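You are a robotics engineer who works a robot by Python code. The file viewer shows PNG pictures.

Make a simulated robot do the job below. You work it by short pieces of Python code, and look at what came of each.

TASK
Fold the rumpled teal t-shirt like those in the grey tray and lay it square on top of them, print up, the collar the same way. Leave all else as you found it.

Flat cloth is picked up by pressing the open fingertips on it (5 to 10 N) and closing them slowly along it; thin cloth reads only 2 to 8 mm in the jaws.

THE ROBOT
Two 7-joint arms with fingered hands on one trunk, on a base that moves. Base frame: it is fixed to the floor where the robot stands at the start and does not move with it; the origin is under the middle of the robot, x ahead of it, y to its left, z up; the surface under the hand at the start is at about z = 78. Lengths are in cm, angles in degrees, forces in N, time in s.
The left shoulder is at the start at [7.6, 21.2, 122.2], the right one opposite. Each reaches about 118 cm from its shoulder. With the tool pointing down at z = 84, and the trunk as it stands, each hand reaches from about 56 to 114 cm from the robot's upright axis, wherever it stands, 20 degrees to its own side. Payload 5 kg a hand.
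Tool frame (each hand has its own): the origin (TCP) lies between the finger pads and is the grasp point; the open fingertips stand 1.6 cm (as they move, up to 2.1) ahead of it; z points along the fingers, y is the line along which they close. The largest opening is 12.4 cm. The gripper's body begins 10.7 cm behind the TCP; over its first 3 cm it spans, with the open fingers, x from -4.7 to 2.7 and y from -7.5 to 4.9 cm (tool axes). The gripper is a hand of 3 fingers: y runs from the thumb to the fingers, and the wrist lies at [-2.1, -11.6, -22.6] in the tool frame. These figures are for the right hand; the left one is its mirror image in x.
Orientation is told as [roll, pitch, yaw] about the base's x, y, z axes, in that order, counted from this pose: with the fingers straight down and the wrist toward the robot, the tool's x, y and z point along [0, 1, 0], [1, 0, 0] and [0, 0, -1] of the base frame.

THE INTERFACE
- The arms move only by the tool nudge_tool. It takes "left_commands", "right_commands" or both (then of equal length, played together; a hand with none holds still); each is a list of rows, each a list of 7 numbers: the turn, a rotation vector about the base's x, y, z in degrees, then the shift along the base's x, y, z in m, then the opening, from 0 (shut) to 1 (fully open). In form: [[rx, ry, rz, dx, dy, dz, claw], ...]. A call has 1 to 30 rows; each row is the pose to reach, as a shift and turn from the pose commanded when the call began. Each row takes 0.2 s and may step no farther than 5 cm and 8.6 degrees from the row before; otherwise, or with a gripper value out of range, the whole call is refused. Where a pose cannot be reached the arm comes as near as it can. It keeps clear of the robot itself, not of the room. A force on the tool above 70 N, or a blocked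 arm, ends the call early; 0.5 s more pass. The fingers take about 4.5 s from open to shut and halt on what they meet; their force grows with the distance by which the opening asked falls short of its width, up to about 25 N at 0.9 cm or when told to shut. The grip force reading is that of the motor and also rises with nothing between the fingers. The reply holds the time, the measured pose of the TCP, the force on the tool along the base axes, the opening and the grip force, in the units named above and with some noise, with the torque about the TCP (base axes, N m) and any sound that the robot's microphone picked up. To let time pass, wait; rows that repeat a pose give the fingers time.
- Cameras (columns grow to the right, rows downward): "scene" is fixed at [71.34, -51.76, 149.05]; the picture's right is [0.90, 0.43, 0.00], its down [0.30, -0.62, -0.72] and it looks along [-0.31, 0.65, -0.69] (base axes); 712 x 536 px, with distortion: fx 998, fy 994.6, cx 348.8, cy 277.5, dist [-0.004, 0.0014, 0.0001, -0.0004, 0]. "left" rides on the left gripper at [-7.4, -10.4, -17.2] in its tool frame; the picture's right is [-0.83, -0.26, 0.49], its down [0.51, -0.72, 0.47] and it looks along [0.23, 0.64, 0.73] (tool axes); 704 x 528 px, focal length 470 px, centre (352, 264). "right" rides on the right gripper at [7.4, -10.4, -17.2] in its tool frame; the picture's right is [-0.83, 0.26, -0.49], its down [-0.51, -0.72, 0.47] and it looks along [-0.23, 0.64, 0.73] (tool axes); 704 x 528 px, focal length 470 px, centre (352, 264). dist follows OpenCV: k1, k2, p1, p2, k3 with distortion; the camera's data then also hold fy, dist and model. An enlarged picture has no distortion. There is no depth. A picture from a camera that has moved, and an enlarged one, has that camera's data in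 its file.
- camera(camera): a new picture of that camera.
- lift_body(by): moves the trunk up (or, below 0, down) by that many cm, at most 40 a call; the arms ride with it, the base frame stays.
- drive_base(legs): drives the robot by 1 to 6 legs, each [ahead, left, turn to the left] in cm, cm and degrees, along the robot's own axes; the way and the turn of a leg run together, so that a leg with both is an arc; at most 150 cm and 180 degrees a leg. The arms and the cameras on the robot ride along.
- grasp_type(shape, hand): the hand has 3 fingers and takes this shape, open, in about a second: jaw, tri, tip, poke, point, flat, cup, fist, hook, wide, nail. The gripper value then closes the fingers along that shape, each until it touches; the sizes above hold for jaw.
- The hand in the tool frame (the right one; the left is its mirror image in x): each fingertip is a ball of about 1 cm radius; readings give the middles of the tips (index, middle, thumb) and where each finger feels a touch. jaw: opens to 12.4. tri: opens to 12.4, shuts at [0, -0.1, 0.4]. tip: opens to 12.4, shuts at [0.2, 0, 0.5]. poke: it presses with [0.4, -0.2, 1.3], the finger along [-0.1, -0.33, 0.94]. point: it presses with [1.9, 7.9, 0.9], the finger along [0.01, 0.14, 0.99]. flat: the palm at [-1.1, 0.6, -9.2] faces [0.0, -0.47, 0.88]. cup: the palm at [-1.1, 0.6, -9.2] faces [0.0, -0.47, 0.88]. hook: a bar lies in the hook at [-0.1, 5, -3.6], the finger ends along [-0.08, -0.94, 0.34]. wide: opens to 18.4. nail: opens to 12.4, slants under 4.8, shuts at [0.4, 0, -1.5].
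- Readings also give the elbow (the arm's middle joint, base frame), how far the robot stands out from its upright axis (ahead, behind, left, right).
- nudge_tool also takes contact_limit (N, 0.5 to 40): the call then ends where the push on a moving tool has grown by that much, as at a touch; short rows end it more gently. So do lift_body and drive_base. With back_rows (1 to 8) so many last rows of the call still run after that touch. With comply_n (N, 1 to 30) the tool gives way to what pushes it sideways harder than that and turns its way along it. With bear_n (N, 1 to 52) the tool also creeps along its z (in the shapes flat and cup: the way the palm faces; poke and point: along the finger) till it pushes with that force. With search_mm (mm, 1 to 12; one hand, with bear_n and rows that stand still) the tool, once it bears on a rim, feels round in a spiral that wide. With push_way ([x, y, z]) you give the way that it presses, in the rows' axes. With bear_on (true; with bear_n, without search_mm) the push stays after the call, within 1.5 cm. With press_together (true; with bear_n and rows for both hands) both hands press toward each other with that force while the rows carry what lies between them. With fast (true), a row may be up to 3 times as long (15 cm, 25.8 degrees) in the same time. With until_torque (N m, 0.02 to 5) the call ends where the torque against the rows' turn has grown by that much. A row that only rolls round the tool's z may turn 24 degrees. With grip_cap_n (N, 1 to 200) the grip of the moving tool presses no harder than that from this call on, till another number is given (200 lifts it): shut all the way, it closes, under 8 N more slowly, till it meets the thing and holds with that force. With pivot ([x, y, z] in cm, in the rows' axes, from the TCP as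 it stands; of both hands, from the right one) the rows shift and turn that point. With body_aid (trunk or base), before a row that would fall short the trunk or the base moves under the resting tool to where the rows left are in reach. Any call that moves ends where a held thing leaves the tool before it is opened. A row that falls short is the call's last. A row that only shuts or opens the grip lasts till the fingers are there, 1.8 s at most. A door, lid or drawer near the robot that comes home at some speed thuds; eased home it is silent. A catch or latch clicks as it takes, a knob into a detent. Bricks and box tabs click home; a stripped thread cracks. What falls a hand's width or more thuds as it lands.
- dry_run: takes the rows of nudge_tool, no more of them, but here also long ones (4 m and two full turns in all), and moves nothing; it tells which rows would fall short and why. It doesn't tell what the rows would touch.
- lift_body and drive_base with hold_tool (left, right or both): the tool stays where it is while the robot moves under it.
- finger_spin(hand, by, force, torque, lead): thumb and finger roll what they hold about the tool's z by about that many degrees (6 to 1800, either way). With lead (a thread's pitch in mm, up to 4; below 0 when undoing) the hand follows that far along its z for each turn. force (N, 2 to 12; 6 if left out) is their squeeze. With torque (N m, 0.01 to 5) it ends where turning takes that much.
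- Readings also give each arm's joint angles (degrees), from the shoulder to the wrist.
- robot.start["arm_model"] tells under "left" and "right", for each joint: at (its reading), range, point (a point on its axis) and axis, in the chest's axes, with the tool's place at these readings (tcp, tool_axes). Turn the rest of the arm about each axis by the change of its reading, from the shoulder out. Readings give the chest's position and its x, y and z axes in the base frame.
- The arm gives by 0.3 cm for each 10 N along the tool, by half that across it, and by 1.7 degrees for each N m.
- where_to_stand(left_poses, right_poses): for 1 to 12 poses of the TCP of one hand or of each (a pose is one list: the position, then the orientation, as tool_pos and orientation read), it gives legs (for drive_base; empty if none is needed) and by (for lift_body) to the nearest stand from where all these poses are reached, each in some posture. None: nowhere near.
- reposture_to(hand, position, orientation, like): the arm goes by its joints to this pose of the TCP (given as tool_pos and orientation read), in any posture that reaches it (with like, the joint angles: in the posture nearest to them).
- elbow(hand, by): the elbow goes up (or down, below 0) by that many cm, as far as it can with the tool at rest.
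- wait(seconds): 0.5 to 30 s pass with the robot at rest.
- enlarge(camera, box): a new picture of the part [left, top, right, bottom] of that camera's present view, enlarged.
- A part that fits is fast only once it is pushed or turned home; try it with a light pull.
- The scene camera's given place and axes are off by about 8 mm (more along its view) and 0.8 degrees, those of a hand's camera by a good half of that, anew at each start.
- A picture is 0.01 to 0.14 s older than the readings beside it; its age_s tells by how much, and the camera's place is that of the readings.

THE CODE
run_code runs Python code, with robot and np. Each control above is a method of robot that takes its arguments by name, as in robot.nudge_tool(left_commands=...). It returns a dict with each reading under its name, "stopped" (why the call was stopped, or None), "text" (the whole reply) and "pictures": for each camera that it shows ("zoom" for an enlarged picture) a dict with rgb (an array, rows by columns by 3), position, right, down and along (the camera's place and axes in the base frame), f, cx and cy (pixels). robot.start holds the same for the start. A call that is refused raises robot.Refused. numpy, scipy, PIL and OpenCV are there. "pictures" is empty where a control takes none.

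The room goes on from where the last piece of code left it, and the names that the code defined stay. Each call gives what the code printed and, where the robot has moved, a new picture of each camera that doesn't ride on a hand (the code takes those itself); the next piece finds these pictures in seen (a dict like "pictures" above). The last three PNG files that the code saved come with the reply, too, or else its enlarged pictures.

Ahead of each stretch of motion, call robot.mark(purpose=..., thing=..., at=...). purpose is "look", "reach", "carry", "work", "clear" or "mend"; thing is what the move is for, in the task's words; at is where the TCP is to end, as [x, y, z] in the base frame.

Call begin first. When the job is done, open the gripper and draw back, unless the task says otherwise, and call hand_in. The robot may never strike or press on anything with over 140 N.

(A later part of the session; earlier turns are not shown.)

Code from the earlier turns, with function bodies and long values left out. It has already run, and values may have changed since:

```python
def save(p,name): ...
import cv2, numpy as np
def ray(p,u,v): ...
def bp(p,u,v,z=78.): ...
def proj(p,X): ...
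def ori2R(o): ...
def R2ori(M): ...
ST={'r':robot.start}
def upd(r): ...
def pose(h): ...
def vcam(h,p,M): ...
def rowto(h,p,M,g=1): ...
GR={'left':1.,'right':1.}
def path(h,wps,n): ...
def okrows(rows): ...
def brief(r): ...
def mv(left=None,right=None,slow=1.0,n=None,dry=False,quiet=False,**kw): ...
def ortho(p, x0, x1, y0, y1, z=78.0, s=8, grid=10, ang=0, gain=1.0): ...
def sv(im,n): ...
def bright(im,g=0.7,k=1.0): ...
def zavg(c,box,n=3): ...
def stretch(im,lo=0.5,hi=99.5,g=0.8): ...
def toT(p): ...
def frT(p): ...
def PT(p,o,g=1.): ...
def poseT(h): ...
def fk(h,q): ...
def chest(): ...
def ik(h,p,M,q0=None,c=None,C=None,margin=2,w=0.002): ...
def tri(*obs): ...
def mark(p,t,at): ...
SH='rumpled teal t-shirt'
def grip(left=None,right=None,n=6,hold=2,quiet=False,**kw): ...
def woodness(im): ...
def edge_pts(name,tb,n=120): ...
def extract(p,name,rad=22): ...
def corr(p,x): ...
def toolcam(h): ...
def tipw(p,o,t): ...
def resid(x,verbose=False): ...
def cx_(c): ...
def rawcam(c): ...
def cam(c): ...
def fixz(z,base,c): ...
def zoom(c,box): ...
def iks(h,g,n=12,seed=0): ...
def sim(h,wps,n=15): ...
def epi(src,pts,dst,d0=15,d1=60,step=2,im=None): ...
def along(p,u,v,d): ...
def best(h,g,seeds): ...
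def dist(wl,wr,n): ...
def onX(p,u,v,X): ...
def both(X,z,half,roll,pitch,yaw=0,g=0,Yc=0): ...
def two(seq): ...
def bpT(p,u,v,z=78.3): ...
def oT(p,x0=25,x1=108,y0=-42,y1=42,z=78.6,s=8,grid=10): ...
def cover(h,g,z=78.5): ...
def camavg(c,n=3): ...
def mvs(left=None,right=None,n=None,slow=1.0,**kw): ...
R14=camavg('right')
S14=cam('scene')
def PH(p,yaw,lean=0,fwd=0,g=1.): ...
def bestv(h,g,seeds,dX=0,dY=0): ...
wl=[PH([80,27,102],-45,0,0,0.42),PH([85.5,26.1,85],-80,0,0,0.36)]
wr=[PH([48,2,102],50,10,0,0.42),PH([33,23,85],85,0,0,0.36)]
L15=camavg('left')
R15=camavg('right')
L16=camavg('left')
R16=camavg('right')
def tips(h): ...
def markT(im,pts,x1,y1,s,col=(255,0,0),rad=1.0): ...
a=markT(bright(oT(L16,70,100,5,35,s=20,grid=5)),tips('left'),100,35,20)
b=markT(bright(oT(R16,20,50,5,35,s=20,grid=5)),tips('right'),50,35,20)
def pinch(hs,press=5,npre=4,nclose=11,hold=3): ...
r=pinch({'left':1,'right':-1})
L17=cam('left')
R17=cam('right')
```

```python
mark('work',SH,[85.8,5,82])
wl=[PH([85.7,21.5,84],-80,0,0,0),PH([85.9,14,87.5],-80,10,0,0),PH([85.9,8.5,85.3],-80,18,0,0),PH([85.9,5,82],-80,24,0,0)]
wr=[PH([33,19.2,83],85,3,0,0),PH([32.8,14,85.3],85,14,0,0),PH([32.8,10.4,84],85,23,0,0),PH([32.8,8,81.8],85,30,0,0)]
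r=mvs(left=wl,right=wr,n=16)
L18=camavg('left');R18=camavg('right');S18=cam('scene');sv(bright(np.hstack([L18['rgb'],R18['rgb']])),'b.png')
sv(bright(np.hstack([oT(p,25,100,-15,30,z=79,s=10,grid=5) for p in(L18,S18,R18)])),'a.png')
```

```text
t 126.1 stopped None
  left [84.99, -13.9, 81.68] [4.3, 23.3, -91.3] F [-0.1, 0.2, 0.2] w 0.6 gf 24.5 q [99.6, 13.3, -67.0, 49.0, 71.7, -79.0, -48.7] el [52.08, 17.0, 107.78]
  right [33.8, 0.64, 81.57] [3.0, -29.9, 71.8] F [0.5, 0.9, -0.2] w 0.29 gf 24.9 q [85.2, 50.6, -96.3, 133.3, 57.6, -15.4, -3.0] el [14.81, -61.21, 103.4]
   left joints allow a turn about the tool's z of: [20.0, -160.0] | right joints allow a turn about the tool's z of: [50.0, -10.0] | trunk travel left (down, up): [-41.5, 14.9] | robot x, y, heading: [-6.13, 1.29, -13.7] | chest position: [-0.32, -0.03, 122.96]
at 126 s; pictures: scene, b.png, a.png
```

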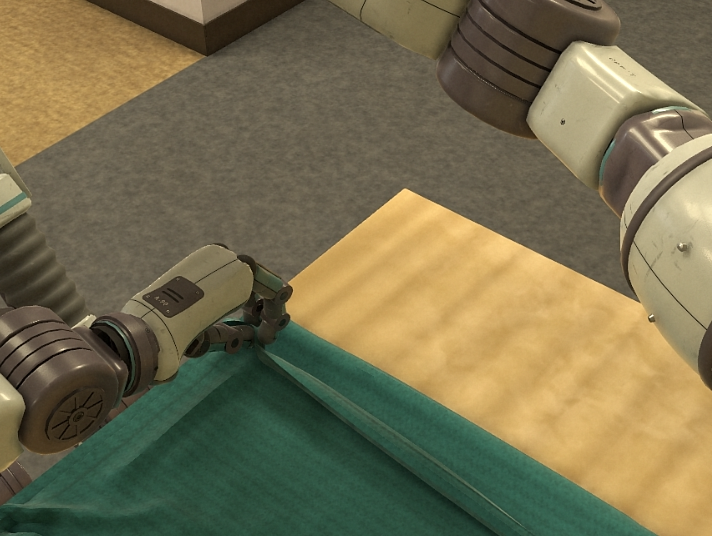

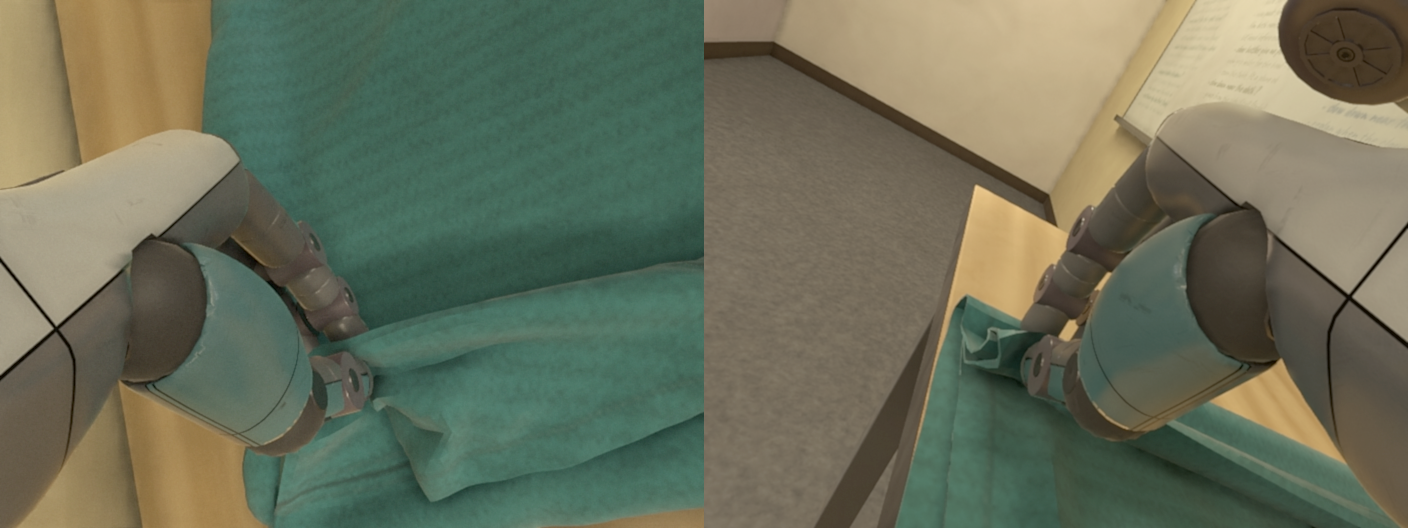

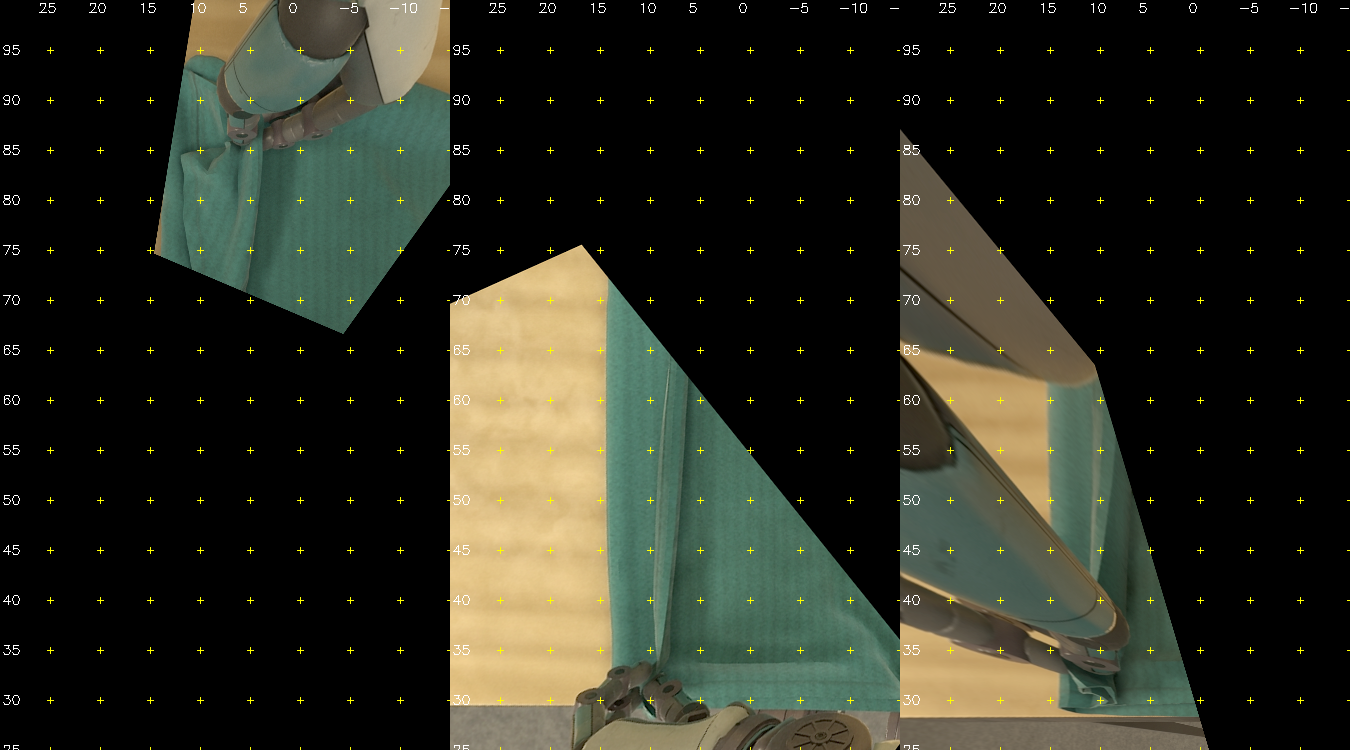

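```python
mark('work',SH,[85.9,4.2,81.6])
r=mvs(left=PH([85.9,4.2,81.7],-80,24,0,0),right=PH([32.8,7.4,81.5],85,30,0,0),n=2,quiet=True)
mark('clear',SH,[85,1,90])
r=mvs(left=PH([85.9,3.6,82.1],-80,24,0,0.28),right=PH([32.8,6.8,82.1],85,30,0,0.28),n=7,quiet=True)
r=mvs(left=[PH([85.9,2,84],-80,24,0,0.3),PH([84,0.5,92],-80,15,0,0.36)],right=[PH([32.8,4.8,83.6],85,30,0,0.3),PH([34.5,0,92],85,22,0,0.36)],n=7)
L19=camavg('left');R19=camavg('right');S19=cam('scene');sv(bright(np.hstack([L19['rgb'],R19['rgb']])),'b.png')
sv(bright(np.hstack([oT(p,25,100,-25,20,z=79,s=10,grid=5) for p in(L19,S19,R19)])),'a.png')
```

```text
t 131.3 stopped None
  left [82.1, -17.75, 92.03] [2.3, 14.5, -92.7] F [0.3, 0.0, -0.2] w 4.32 gf 0.2 q [102.5, 15.9, -62.6, 58.3, 78.3, -82.2, -43.4] el [52.98, 19.11, 110.52]
  right [33.67, -7.55, 92.06] [1.7, -22.0, 72.3] F [0.2, 0.8, 0.0] w 4.42 gf 0.0 q [109.3, 60.8, -103.1, 141.7, 80.5, -22.0, -10.0] el [12.0, -66.1, 116.91]
   left joints allow a turn about the tool's z of: [40.0, -180.0] | right joints allow a turn about the tool's z of: [0.0, 0.0] | trunk travel left (down, up): [-41.5, 14.9] | robot x, y, heading: [-6.13, 1.29, -13.7] | chest position: [-0.3, -0.0, 122.94]
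at 131 s; pictures: scene, b.png, a.png
```

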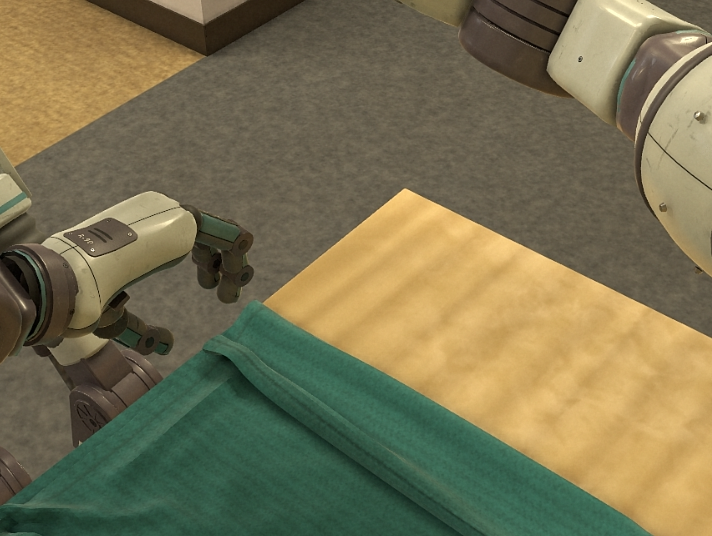

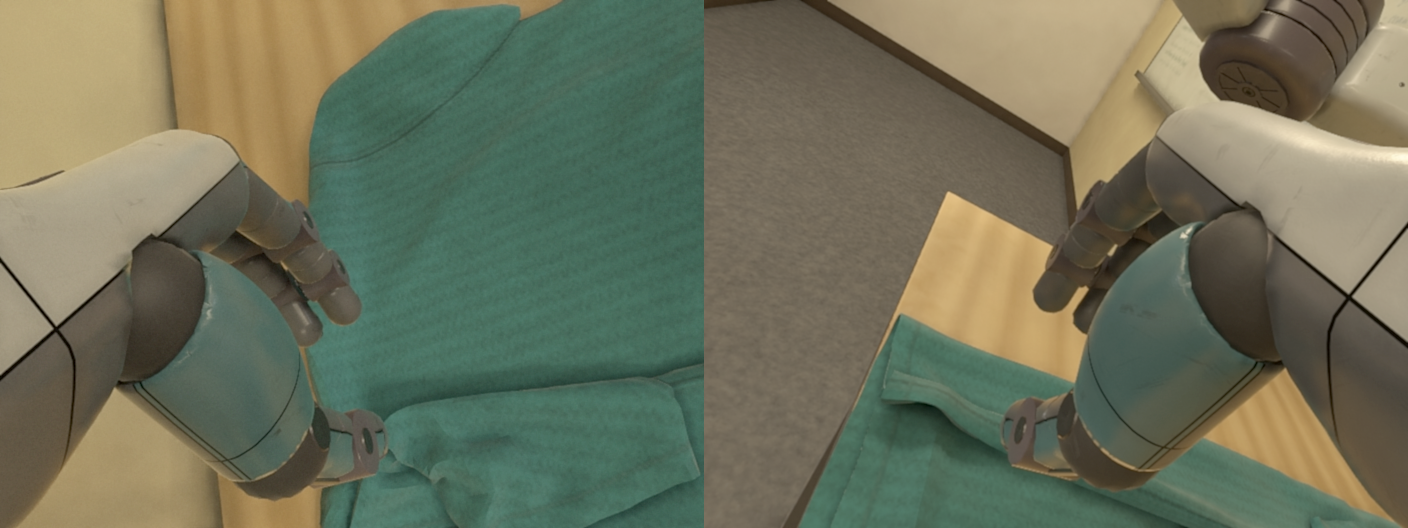

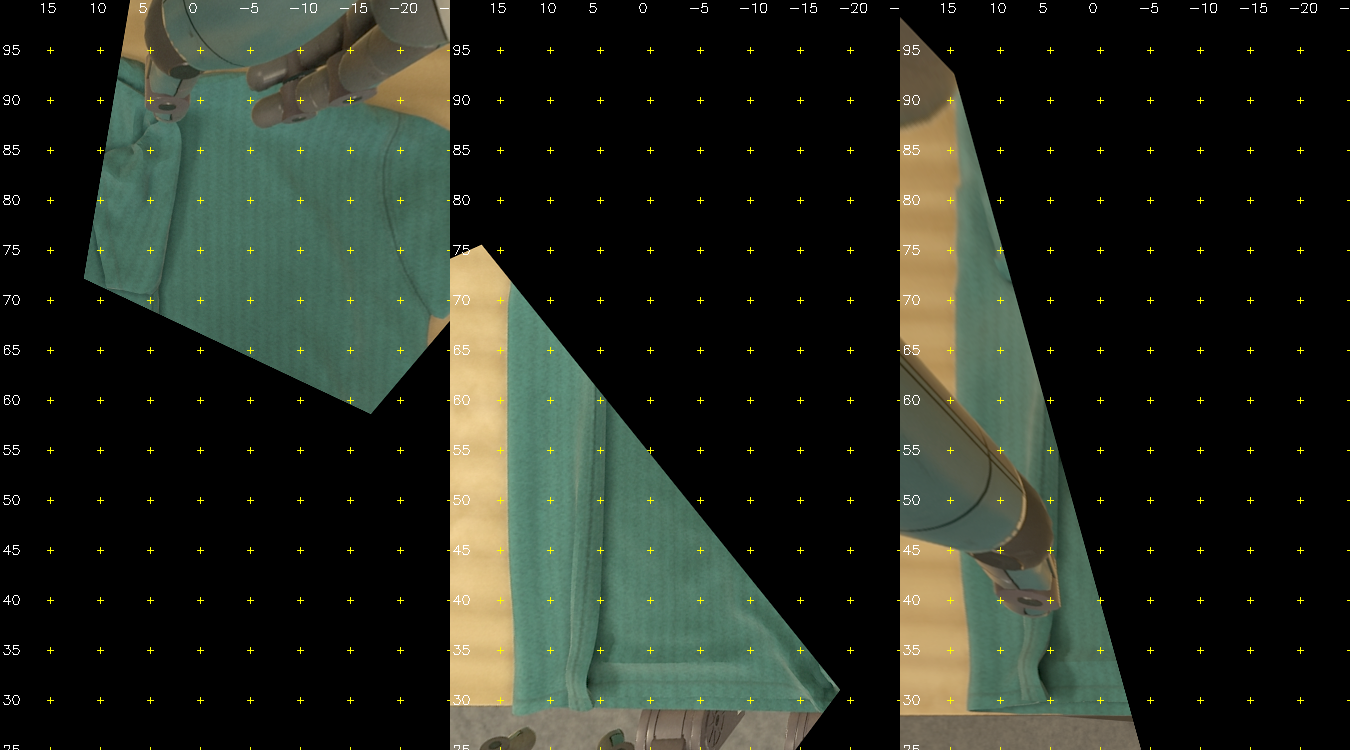

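```python
mark('reach',SH,[83.5,-26.6,85])
wr=[PH([50,-18,98],82,12,0,0.36),PH([76,-27,92],80,2,0,0.36),PH([83.5,-26.6,85],80,0,0,0.36)]
wl=[PH([66,6,99],-80,8,0,0.36),PH([43,-10,96],-83,0,0,0.36),PH([33.5,-20,86.5],-85,0,0,0.36)]
sim('left',wl,12);sim('right',wr,12)
r=mvs(left=wl,right=wr)
L20=camavg('left');R20=camavg('right');S20=cam('scene')
a=markT(bright(oT(R20,70,100,-35,-5,s=20,grid=5)),tips('right'),100,-5,20);b=markT(bright(oT(L20,20,50,-35,-5,s=20,grid=5)),tips('left'),50,-5,20)
sv(np.hstack([a,b]),'a.png');sv(bright(np.hstack([L20['rgb'],R20['rgb']])),'b.png')
```

```text
2 [ 98.  30. -59.  85.  82. -85. -32.] 0.0 [ 43.  42. 109.]
5 [ 91.  38. -56. 116.  82. -81. -11.] 0.0 [ 38.  48. 105.]
8 [ 85.  27. -64. 131.  65. -79.  10.] 0.0 [40. 39. 99.]
11 [ 79.  19. -73. 130.  51. -77.  14.] 0.0 [38. 33. 93.]
2 [113.  70. -96. 136. 110. -34. -35.] 0.0 [ 20. -65. 120.]
5 [116.  67. -92. 112. 122. -53. -50.] 0.0 [ 22. -64. 121.]
8 [114.  48. -92.  75. 123. -64. -65.] 0.0 [ 35. -55. 119.]
11 [110.  36. -92.  53. 124. -66. -75.] 0.0 [ 41. -47. 115.]
t 135.8 stopped None
  left [28.31, -26.9, 86.5] [0.0, 0.2, -97.2] F [0.2, -0.2, 0.5] w 4.32 gf 0.1 q [79.8, 19.3, -74.2, 129.5, 51.4, -77.2, 14.7] el [44.99, 23.6, 93.62]
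  right [75.68, -44.19, 85.02] [0.2, -0.1, 67.4] F [0.2, 0.0, -0.3] w 4.42 gf 0.1 q [110.6, 35.7, -94.0, 52.8, 126.5, -65.8, -75.2] el [29.82, -54.88, 115.89]
   left joints allow a turn about the tool's z of: [210.0, -60.0] | right joints allow a turn about the tool's z of: [50.0, -40.0] | trunk travel left (down, up): [-41.5, 14.9] | robot x, y, heading: [-6.13, 1.29, -13.7] | chest position: [-0.31, 0.01, 122.91]
at 136 s; pictures: scene, a.png, b.png
```

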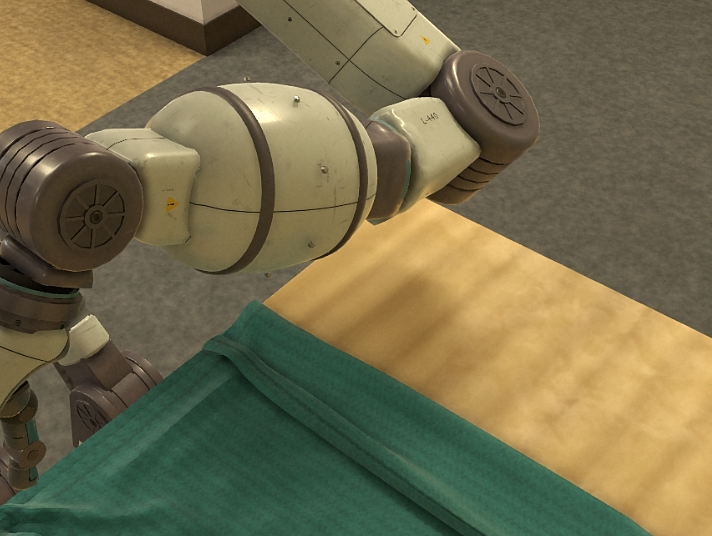

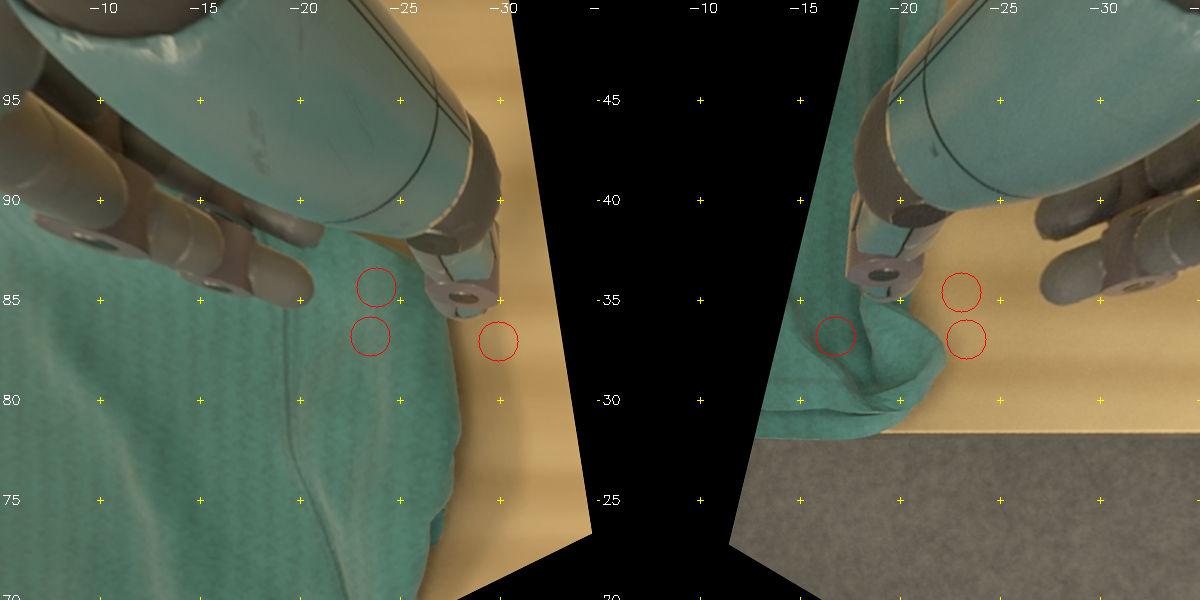

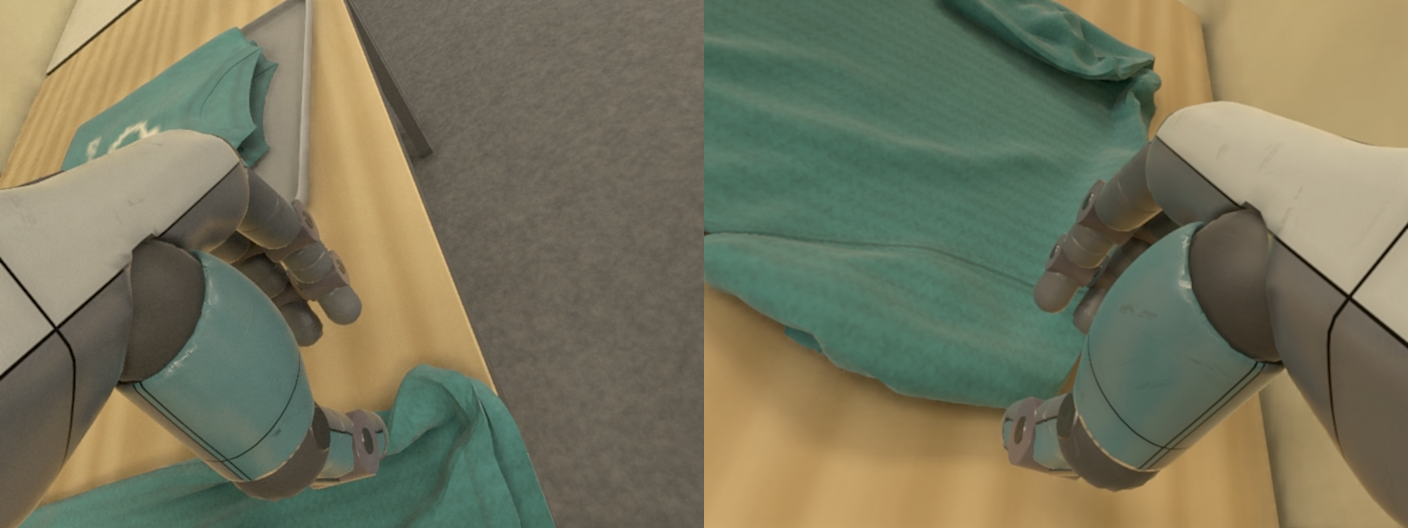

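```python
La=zavg('left',(330,340,580,528));sv(stretch(La['rgb']),'a.png')
Lb=zavg('left',(30,400,330,528));sv(stretch(Lb['rgb']),'b.png')
sv(stretch(np.hstack([oT(R14,25,60,-30,-5,s=22,grid=5),oT(L20,25,60,-30,-5,s=22,grid=5)])),'c.png')
```

```text
at 136 s; pictures: a.png, b.png, c.png
```

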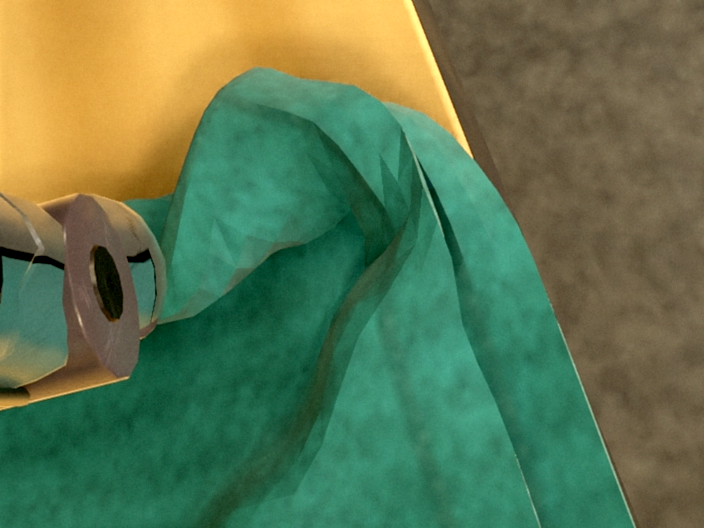

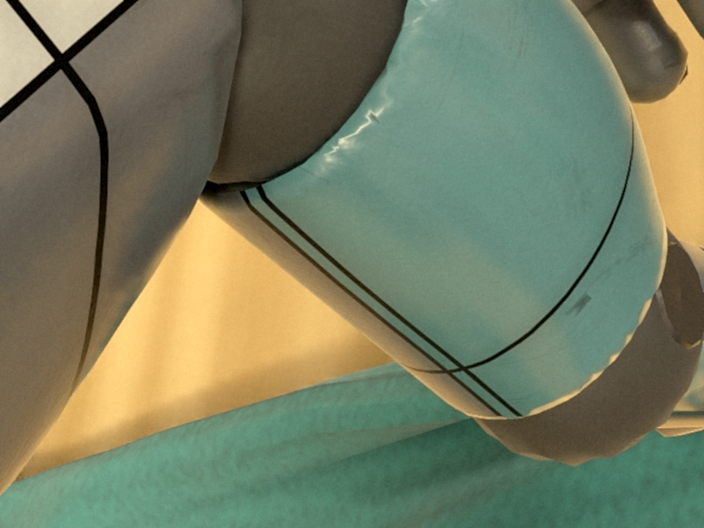

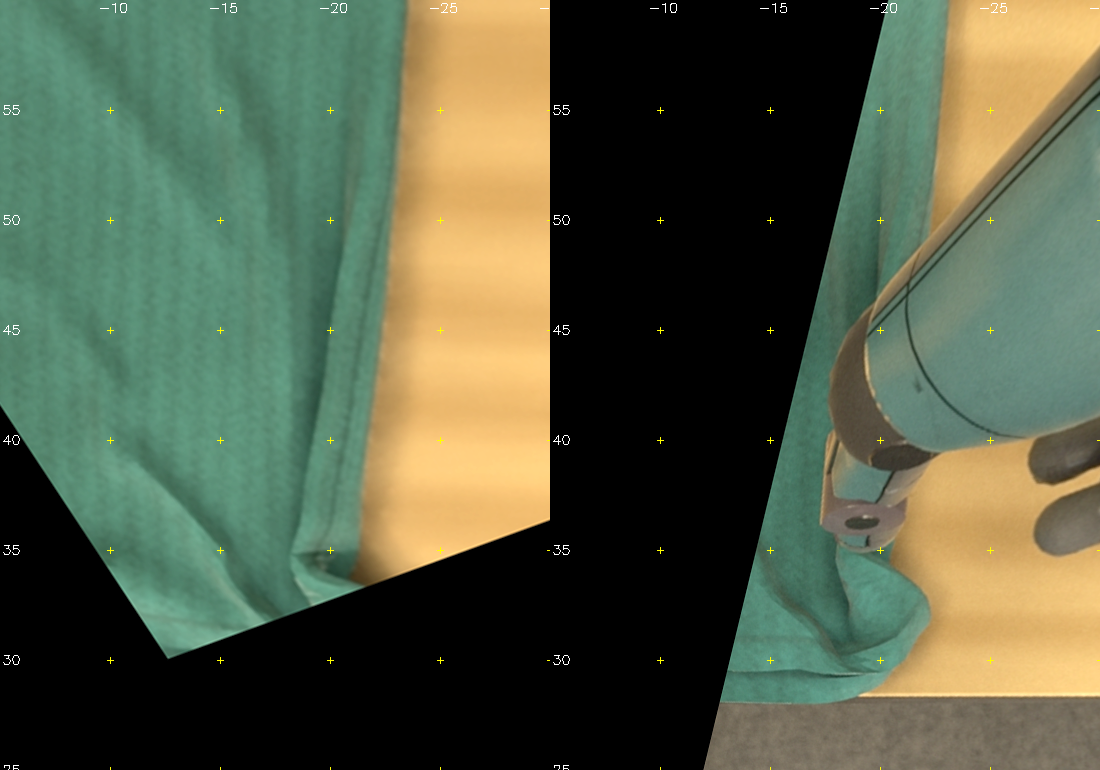

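```python
mark('reach',SH,[83.7,-26.4,79.8])
r=mvs(right=PH([83.7,-26.4,80.5],80,0,0,0.36),left=PH([33.6,-20.8,80.4],-85,0,0,0.36),n=4,quiet=True)
r=pinch({'right':1,'left':-1})
print(poseT('left'),poseT('right'))
L21=cam('left');R21=cam('right');sv(bright(np.hstack([L21['rgb'],R21['rgb']])),'b.png')
```

```text
t 141.2 stopped None
  left [28.44, -25.65, 79.27] [0.0, -0.1, -97.7] F [1.8, -0.4, 7.3] w 0.43 gf 25.6 q [74.4, 22.9, -77.7, 126.9, 46.4, -70.6, 9.7] el [42.21, 27.3, 90.78]
  right [76.62, -42.24, 80.19] [-0.2, 0.0, 67.4] F [-1.2, -0.8, 5.2] w 0.5 gf 25.0 q [106.3, 32.6, -91.7, 49.4, 124.4, -63.8, -76.7] el [30.99, -52.9, 112.79]
   left_mean force: [0.59, -0.46, 6.28] | left_touch: [[-1.45, 1.24, 1.62], -, -] | right_mean force: [-0.78, -0.89, 5.61] | left joints allow a turn about the tool's z of: [210.0, -130.0] | right joints allow a turn about the tool's z of: [50.0, -30.0] | trunk travel left (down, up): [-41.5, 14.9] | robot x, y, heading: [-6.13, 1.29, -13.7] | chest position: [-0.4, 0.05, 122.9]
(array([ 33.35, -18.83,  79.27]), array([  0. ,  -0.1, -85.1])) (array([ 83.99, -24.51,  80.19]), array([-0.2,  0. , 80. ]))
at 142 s; pictures: scene, b.png
```

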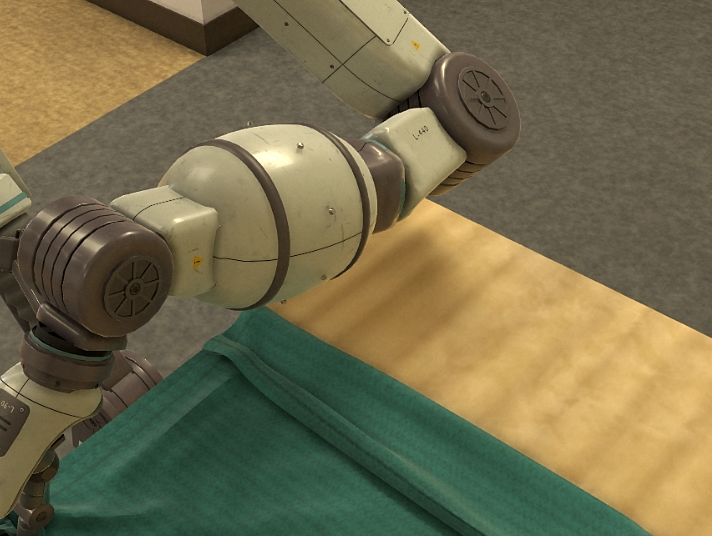

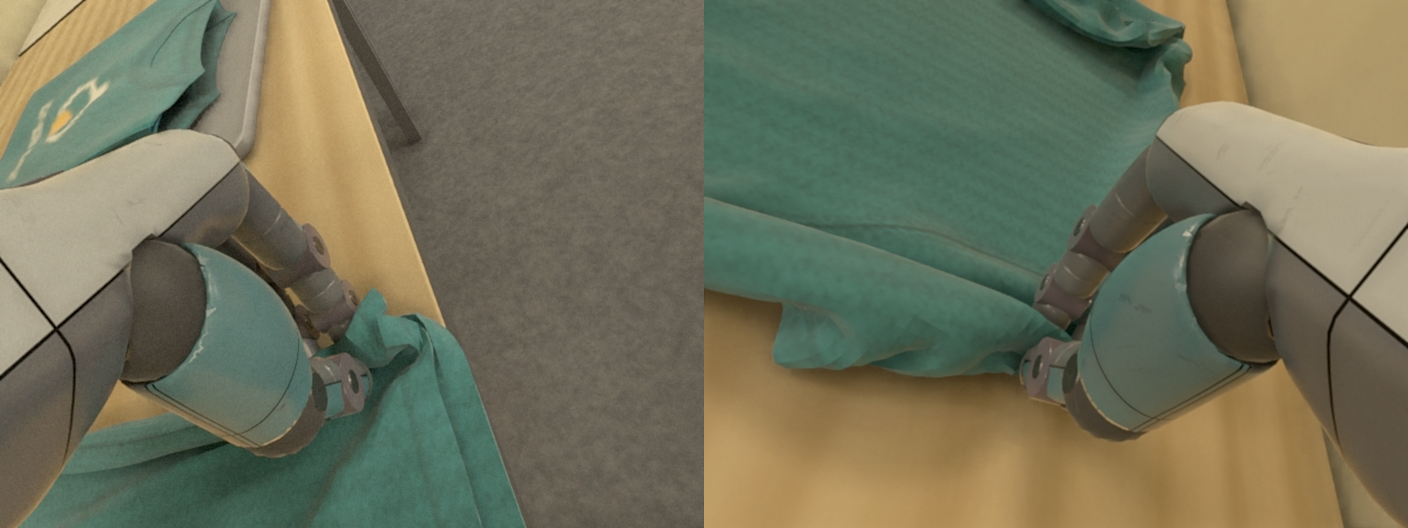

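```python
mark('work',SH,[84.3,-3.5,82.3])
wr=[PH([84.1,-22.3,85],80,0,0,0),PH([84.3,-14,88.5],80,-10,0,0),PH([84.3,-7.5,86],80,-18,0,0),PH([84.3,-3.5,82.3],80,-24,0,0)]
wl=[PH([33.3,-17.8,82.3],-85,-3,0,0),PH([33.1,-13.8,84],-85,-14,0,0),PH([33,-11,83.1],-85,-23,0,0),PH([33,-9.2,81.7],-85,-30,0,0)]
r=mvs(left=wl,right=wr,n=16)
L22=camavg('left');R22=camavg('right');S22=cam('scene');sv(bright(np.hstack([L22['rgb'],R22['rgb']])),'b.png')
sv(bright(np.hstack([oT(p,25,100,-25,20,z=79,s=10,grid=5) for p in(L22,S22,R22)])),'a.png')
```

```text
t 145.5 stopped None
  left [30.26, -16.21, 81.45] [-2.8, -29.9, -96.7] F [0.4, -0.3, -0.2] w 0.0 gf 25.5 q [62.9, 49.7, -72.1, 133.7, 64.0, -27.9, -16.0] el [33.79, 48.7, 94.9]
  right [81.54, -21.77, 82.05] [-4.5, 23.4, 66.2] F [-0.7, -1.0, -0.6] w 0.31 gf 24.9 q [116.0, 11.5, -107.4, 51.0, 106.6, -61.9, -46.2] el [41.0, -38.19, 118.71]
   left joints allow a turn about the tool's z of: [240.0, -50.0] | right joints allow a turn about the tool's z of: [160.0, -30.0] | trunk travel left (down, up): [-41.5, 14.9] | robot x, y, heading: [-6.13, 1.29, -13.7] | chest position: [-0.35, -0.0, 122.93]
at 146 s; pictures: scene, b.png, a.png
```

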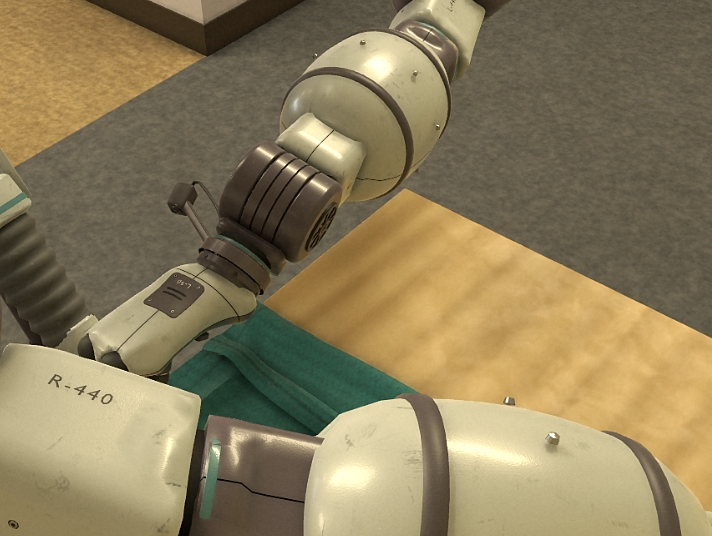

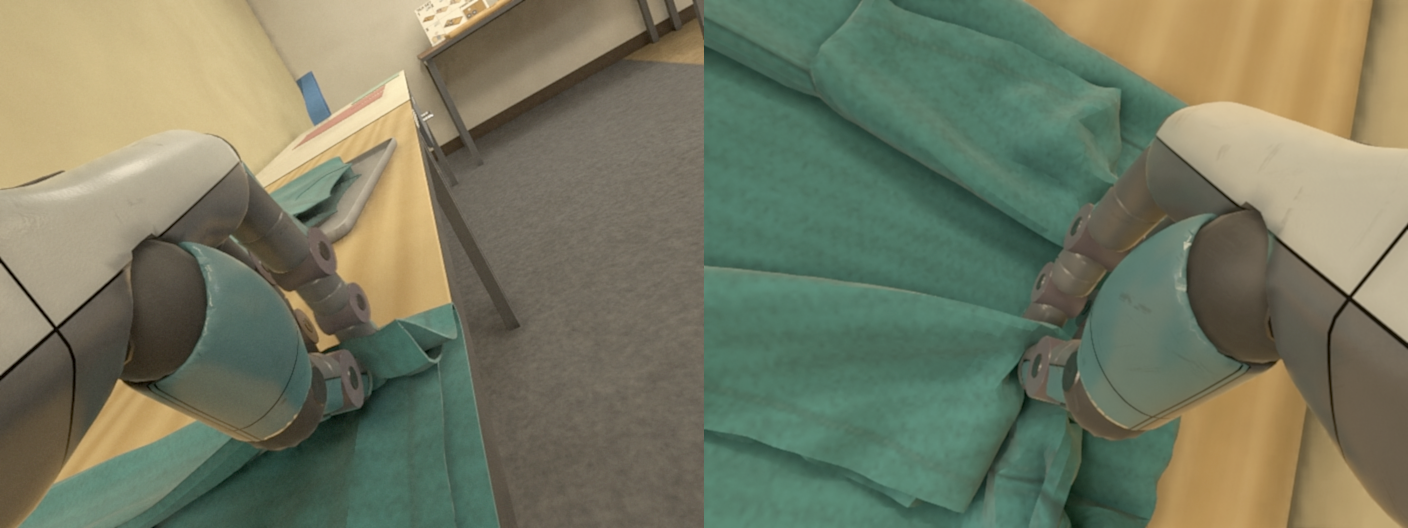

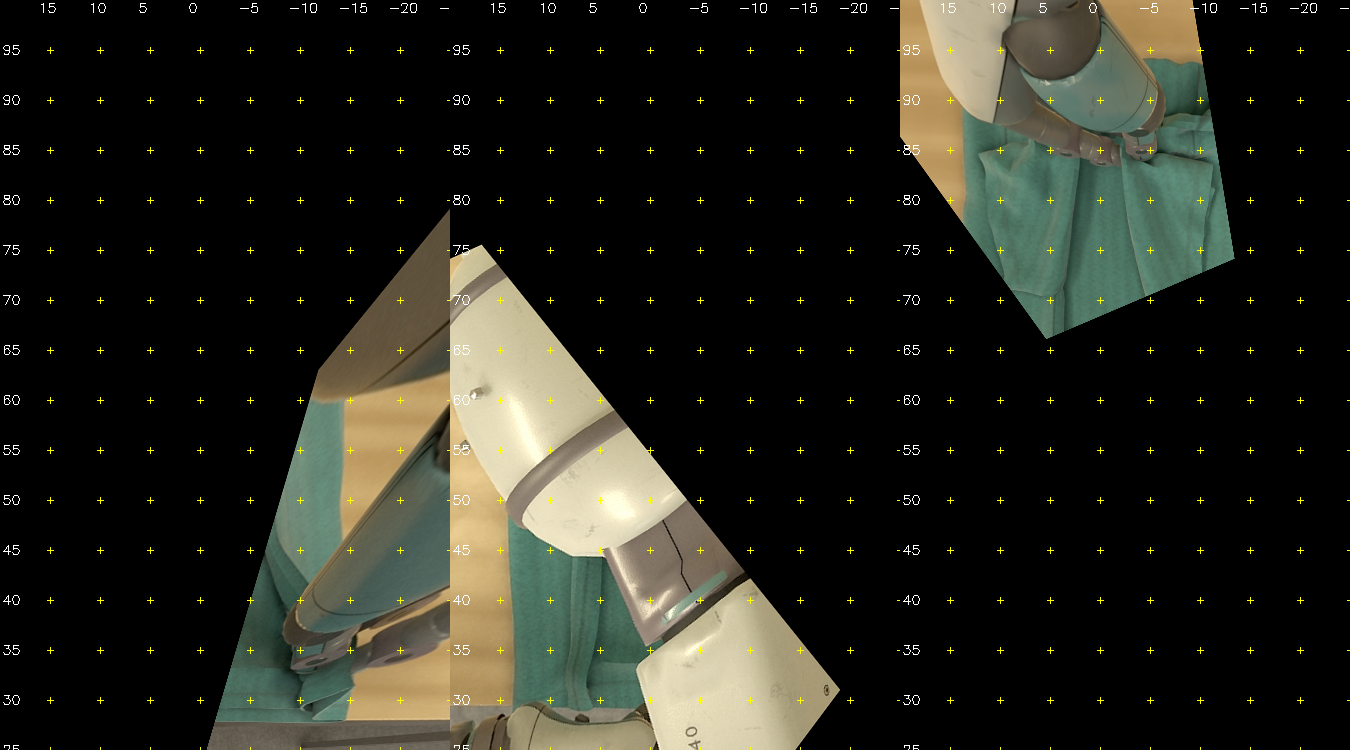

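```python
mark('work',SH,[84.3,-2.2,82.2])
r=mvs(right=PH([84.4,-2.2,82.2],80,-24,0,0),left=PH([32.8,-6.8,81.4],-85,-30,0,0),n=3)
L22=camavg('left');R22=camavg('right');sv(bright(np.hstack([L22['rgb'],R22['rgb']])),'b.png')
sv(bright(np.hstack([oT(p,25,100,-25,20,z=79,s=10,grid=5) for p in(L22,R22)])),'a.png')
```

```text
t 146.9 stopped None
  left [30.5, -13.86, 81.36] [-2.8, -29.9, -97.2] F [0.3, -0.6, 0.1] w 0.0 gf 24.7 q [64.0, 53.4, -73.4, 134.3, 69.6, -25.5, -21.2] el [33.4, 51.0, 97.01]
  right [81.94, -20.61, 82.18] [-4.5, 24.0, 66.7] F [-0.7, -1.0, -0.8] w 0.31 gf 24.9 q [115.8, 9.8, -107.1, 49.4, 106.2, -62.8, -46.3] el [41.49, -36.91, 118.59]
   left joints allow a turn about the tool's z of: [230.0, -40.0] | right joints allow a turn about the tool's z of: [160.0, -20.0] | trunk travel left (down, up): [-41.5, 14.9] | robot x, y, heading: [-6.13, 1.29, -13.7] | chest position: [-0.35, -0.03, 122.93]
at 147 s; pictures: scene, b.png, a.png
```

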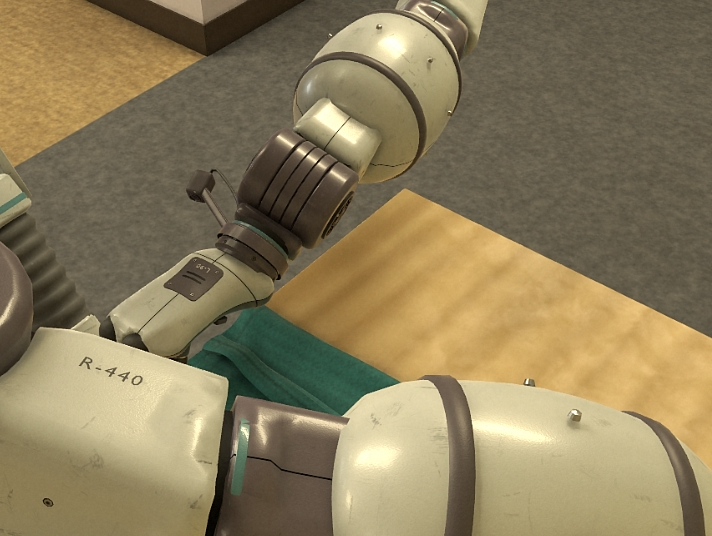

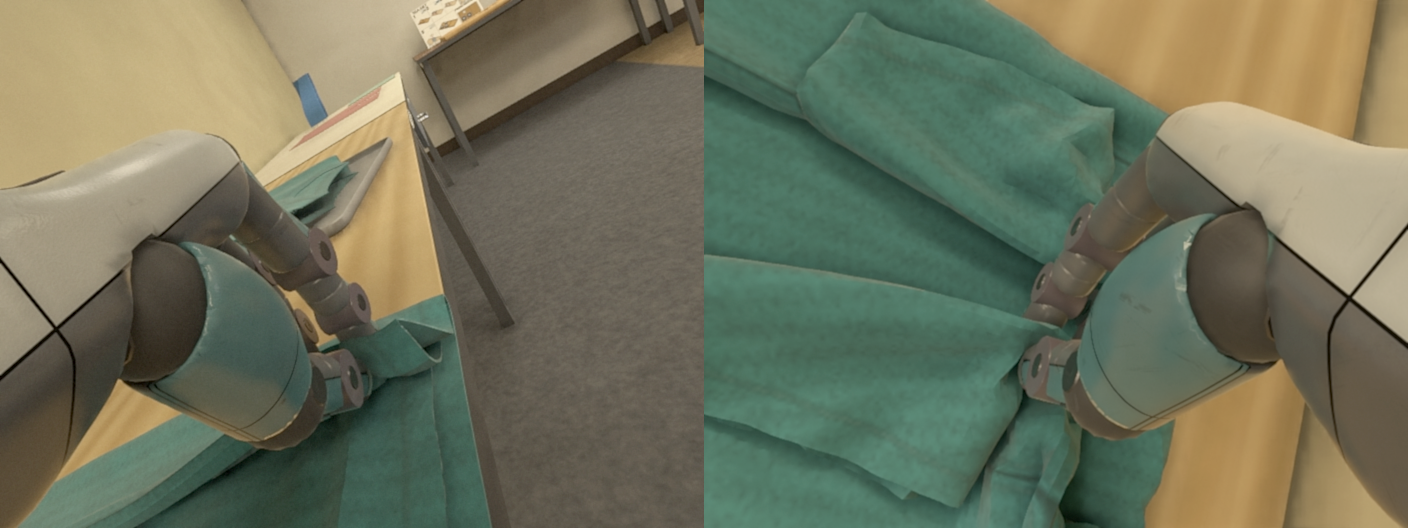

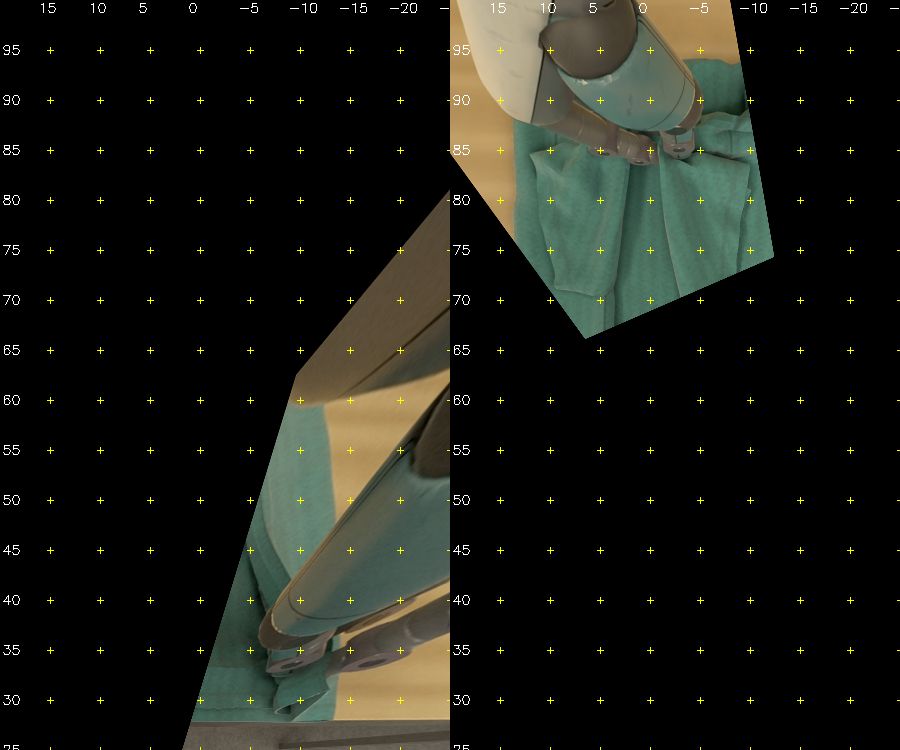

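```python
mark('clear',SH,[84,-1,90])
r=mvs(right=PH([84.4,-2.0,82.8],80,-24,0,0.26),left=PH([32.8,-6.2,82.0],-85,-30,0,0.28),n=7,quiet=True)
r=mvs(right=[PH([84.4,-0.8,85],80,-24,0,0.28),PH([84,0,91],80,-18,0,0.34)],left=[PH([32.8,-4.2,83.6],-85,-30,0,0.3),PH([35,-1,91],-85,-22,0,0.34)],n=6,quiet=True)
mark('reach',SH,[72,22,104])
wl=[PH([50,12,100],-75,-5,0,0.4),PH([72,20,106],-60,5,0,0.4)]
wr=[PH([80,-10,101],72,-10,0,0.4),PH([72,-20,106],60,-5,0,0.4)]
r=mvs(left=wl,right=wr)
L23=camavg('left');R23=camavg('right');S23=cam('scene');sv(bright(np.hstack([L23['rgb'],R23['rgb']])),'b.png')
sv(bright(np.hstack([oT(p,25,100,-22,22,z=79,s=10,grid=5) for p in(L23,S23,R23)])),'a.png')
```

```text
t 153.8 stopped None
  left [74.62, 3.89, 105.98] [2.7, 4.5, -72.6] F [0.6, -0.3, -0.5] w 4.82 gf 0.1 q [106.3, 50.7, -63.2, 95.7, 90.6, -75.8, -17.6] el [46.09, 46.49, 116.38]
  right [65.81, -35.25, 106.04] [-2.5, 4.2, 47.1] F [0.1, 0.0, -0.4] w 4.8 gf 0.1 q [133.8, 49.9, -102.3, 94.4, 108.4, -56.8, -21.1] el [19.8, -62.1, 129.9]
   left joints allow a turn about the tool's z of: [150.0, -190.0] | right joints allow a turn about the tool's z of: [200.0, -150.0] | trunk travel left (down, up): [-41.5, 14.9] | robot x, y, heading: [-6.14, 1.29, -13.7] | chest position: [-0.38, -0.01, 122.88]
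at 154 s; pictures: scene, b.png, a.png
```

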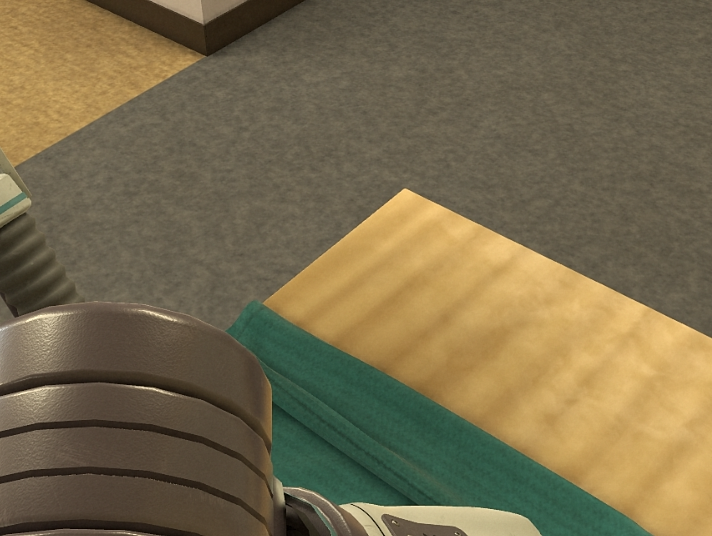

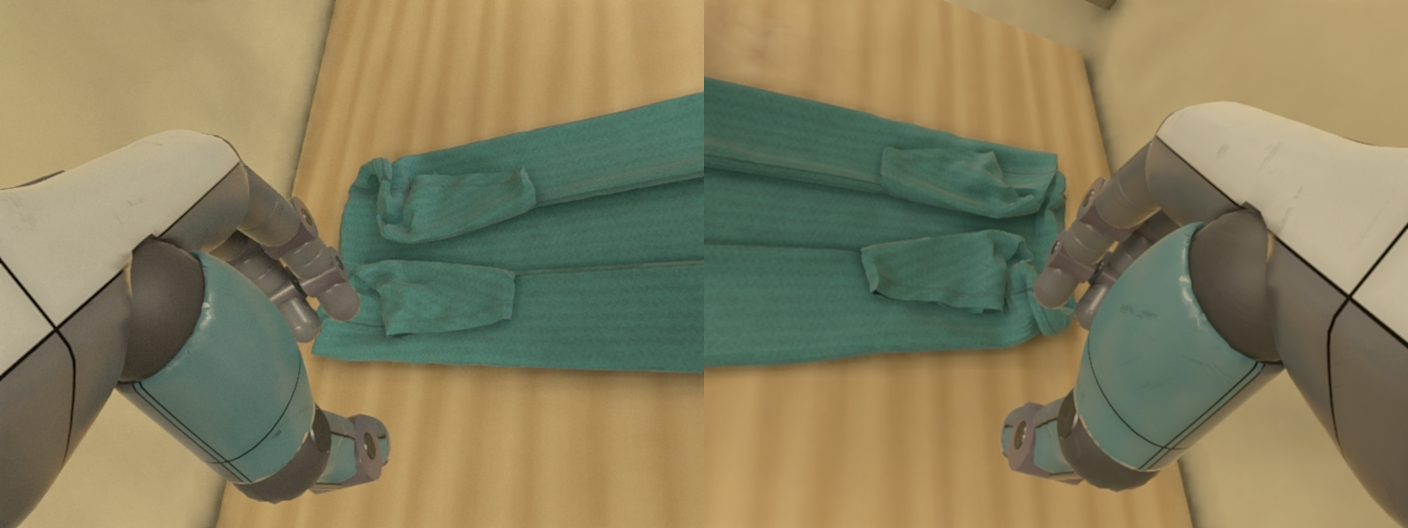

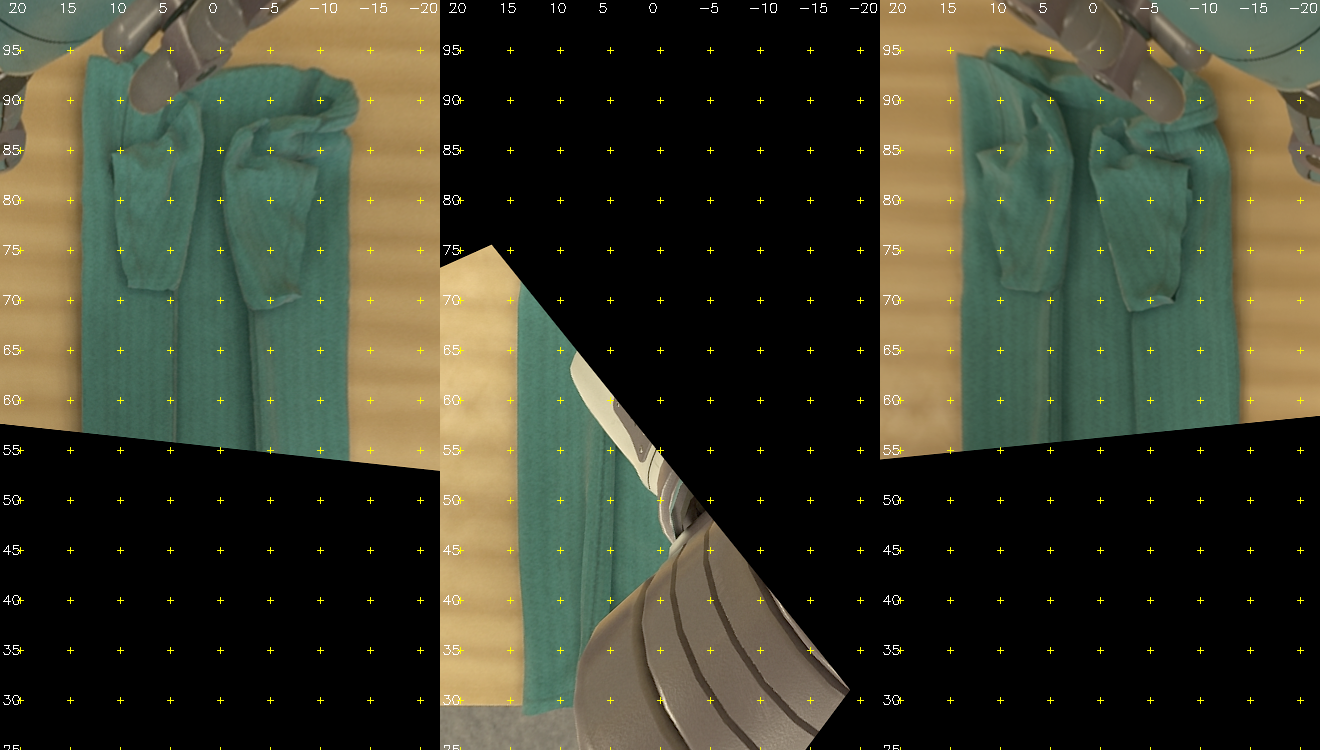

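```python
La=zavg('left',(320,135,470,247));Ra=zavg('right',(250,230,400,342));sv(stretch(np.hstack([La['rgb'],Ra['rgb']])),'a.png')
Lb=zavg('left',(290,255,440,367));Rb=zavg('right',(250,130,400,242));sv(stretch(np.hstack([Lb['rgb'],Rb['rgb']])),'b.png')
```

```text
at 154 s; pictures: a.png, b.png
```

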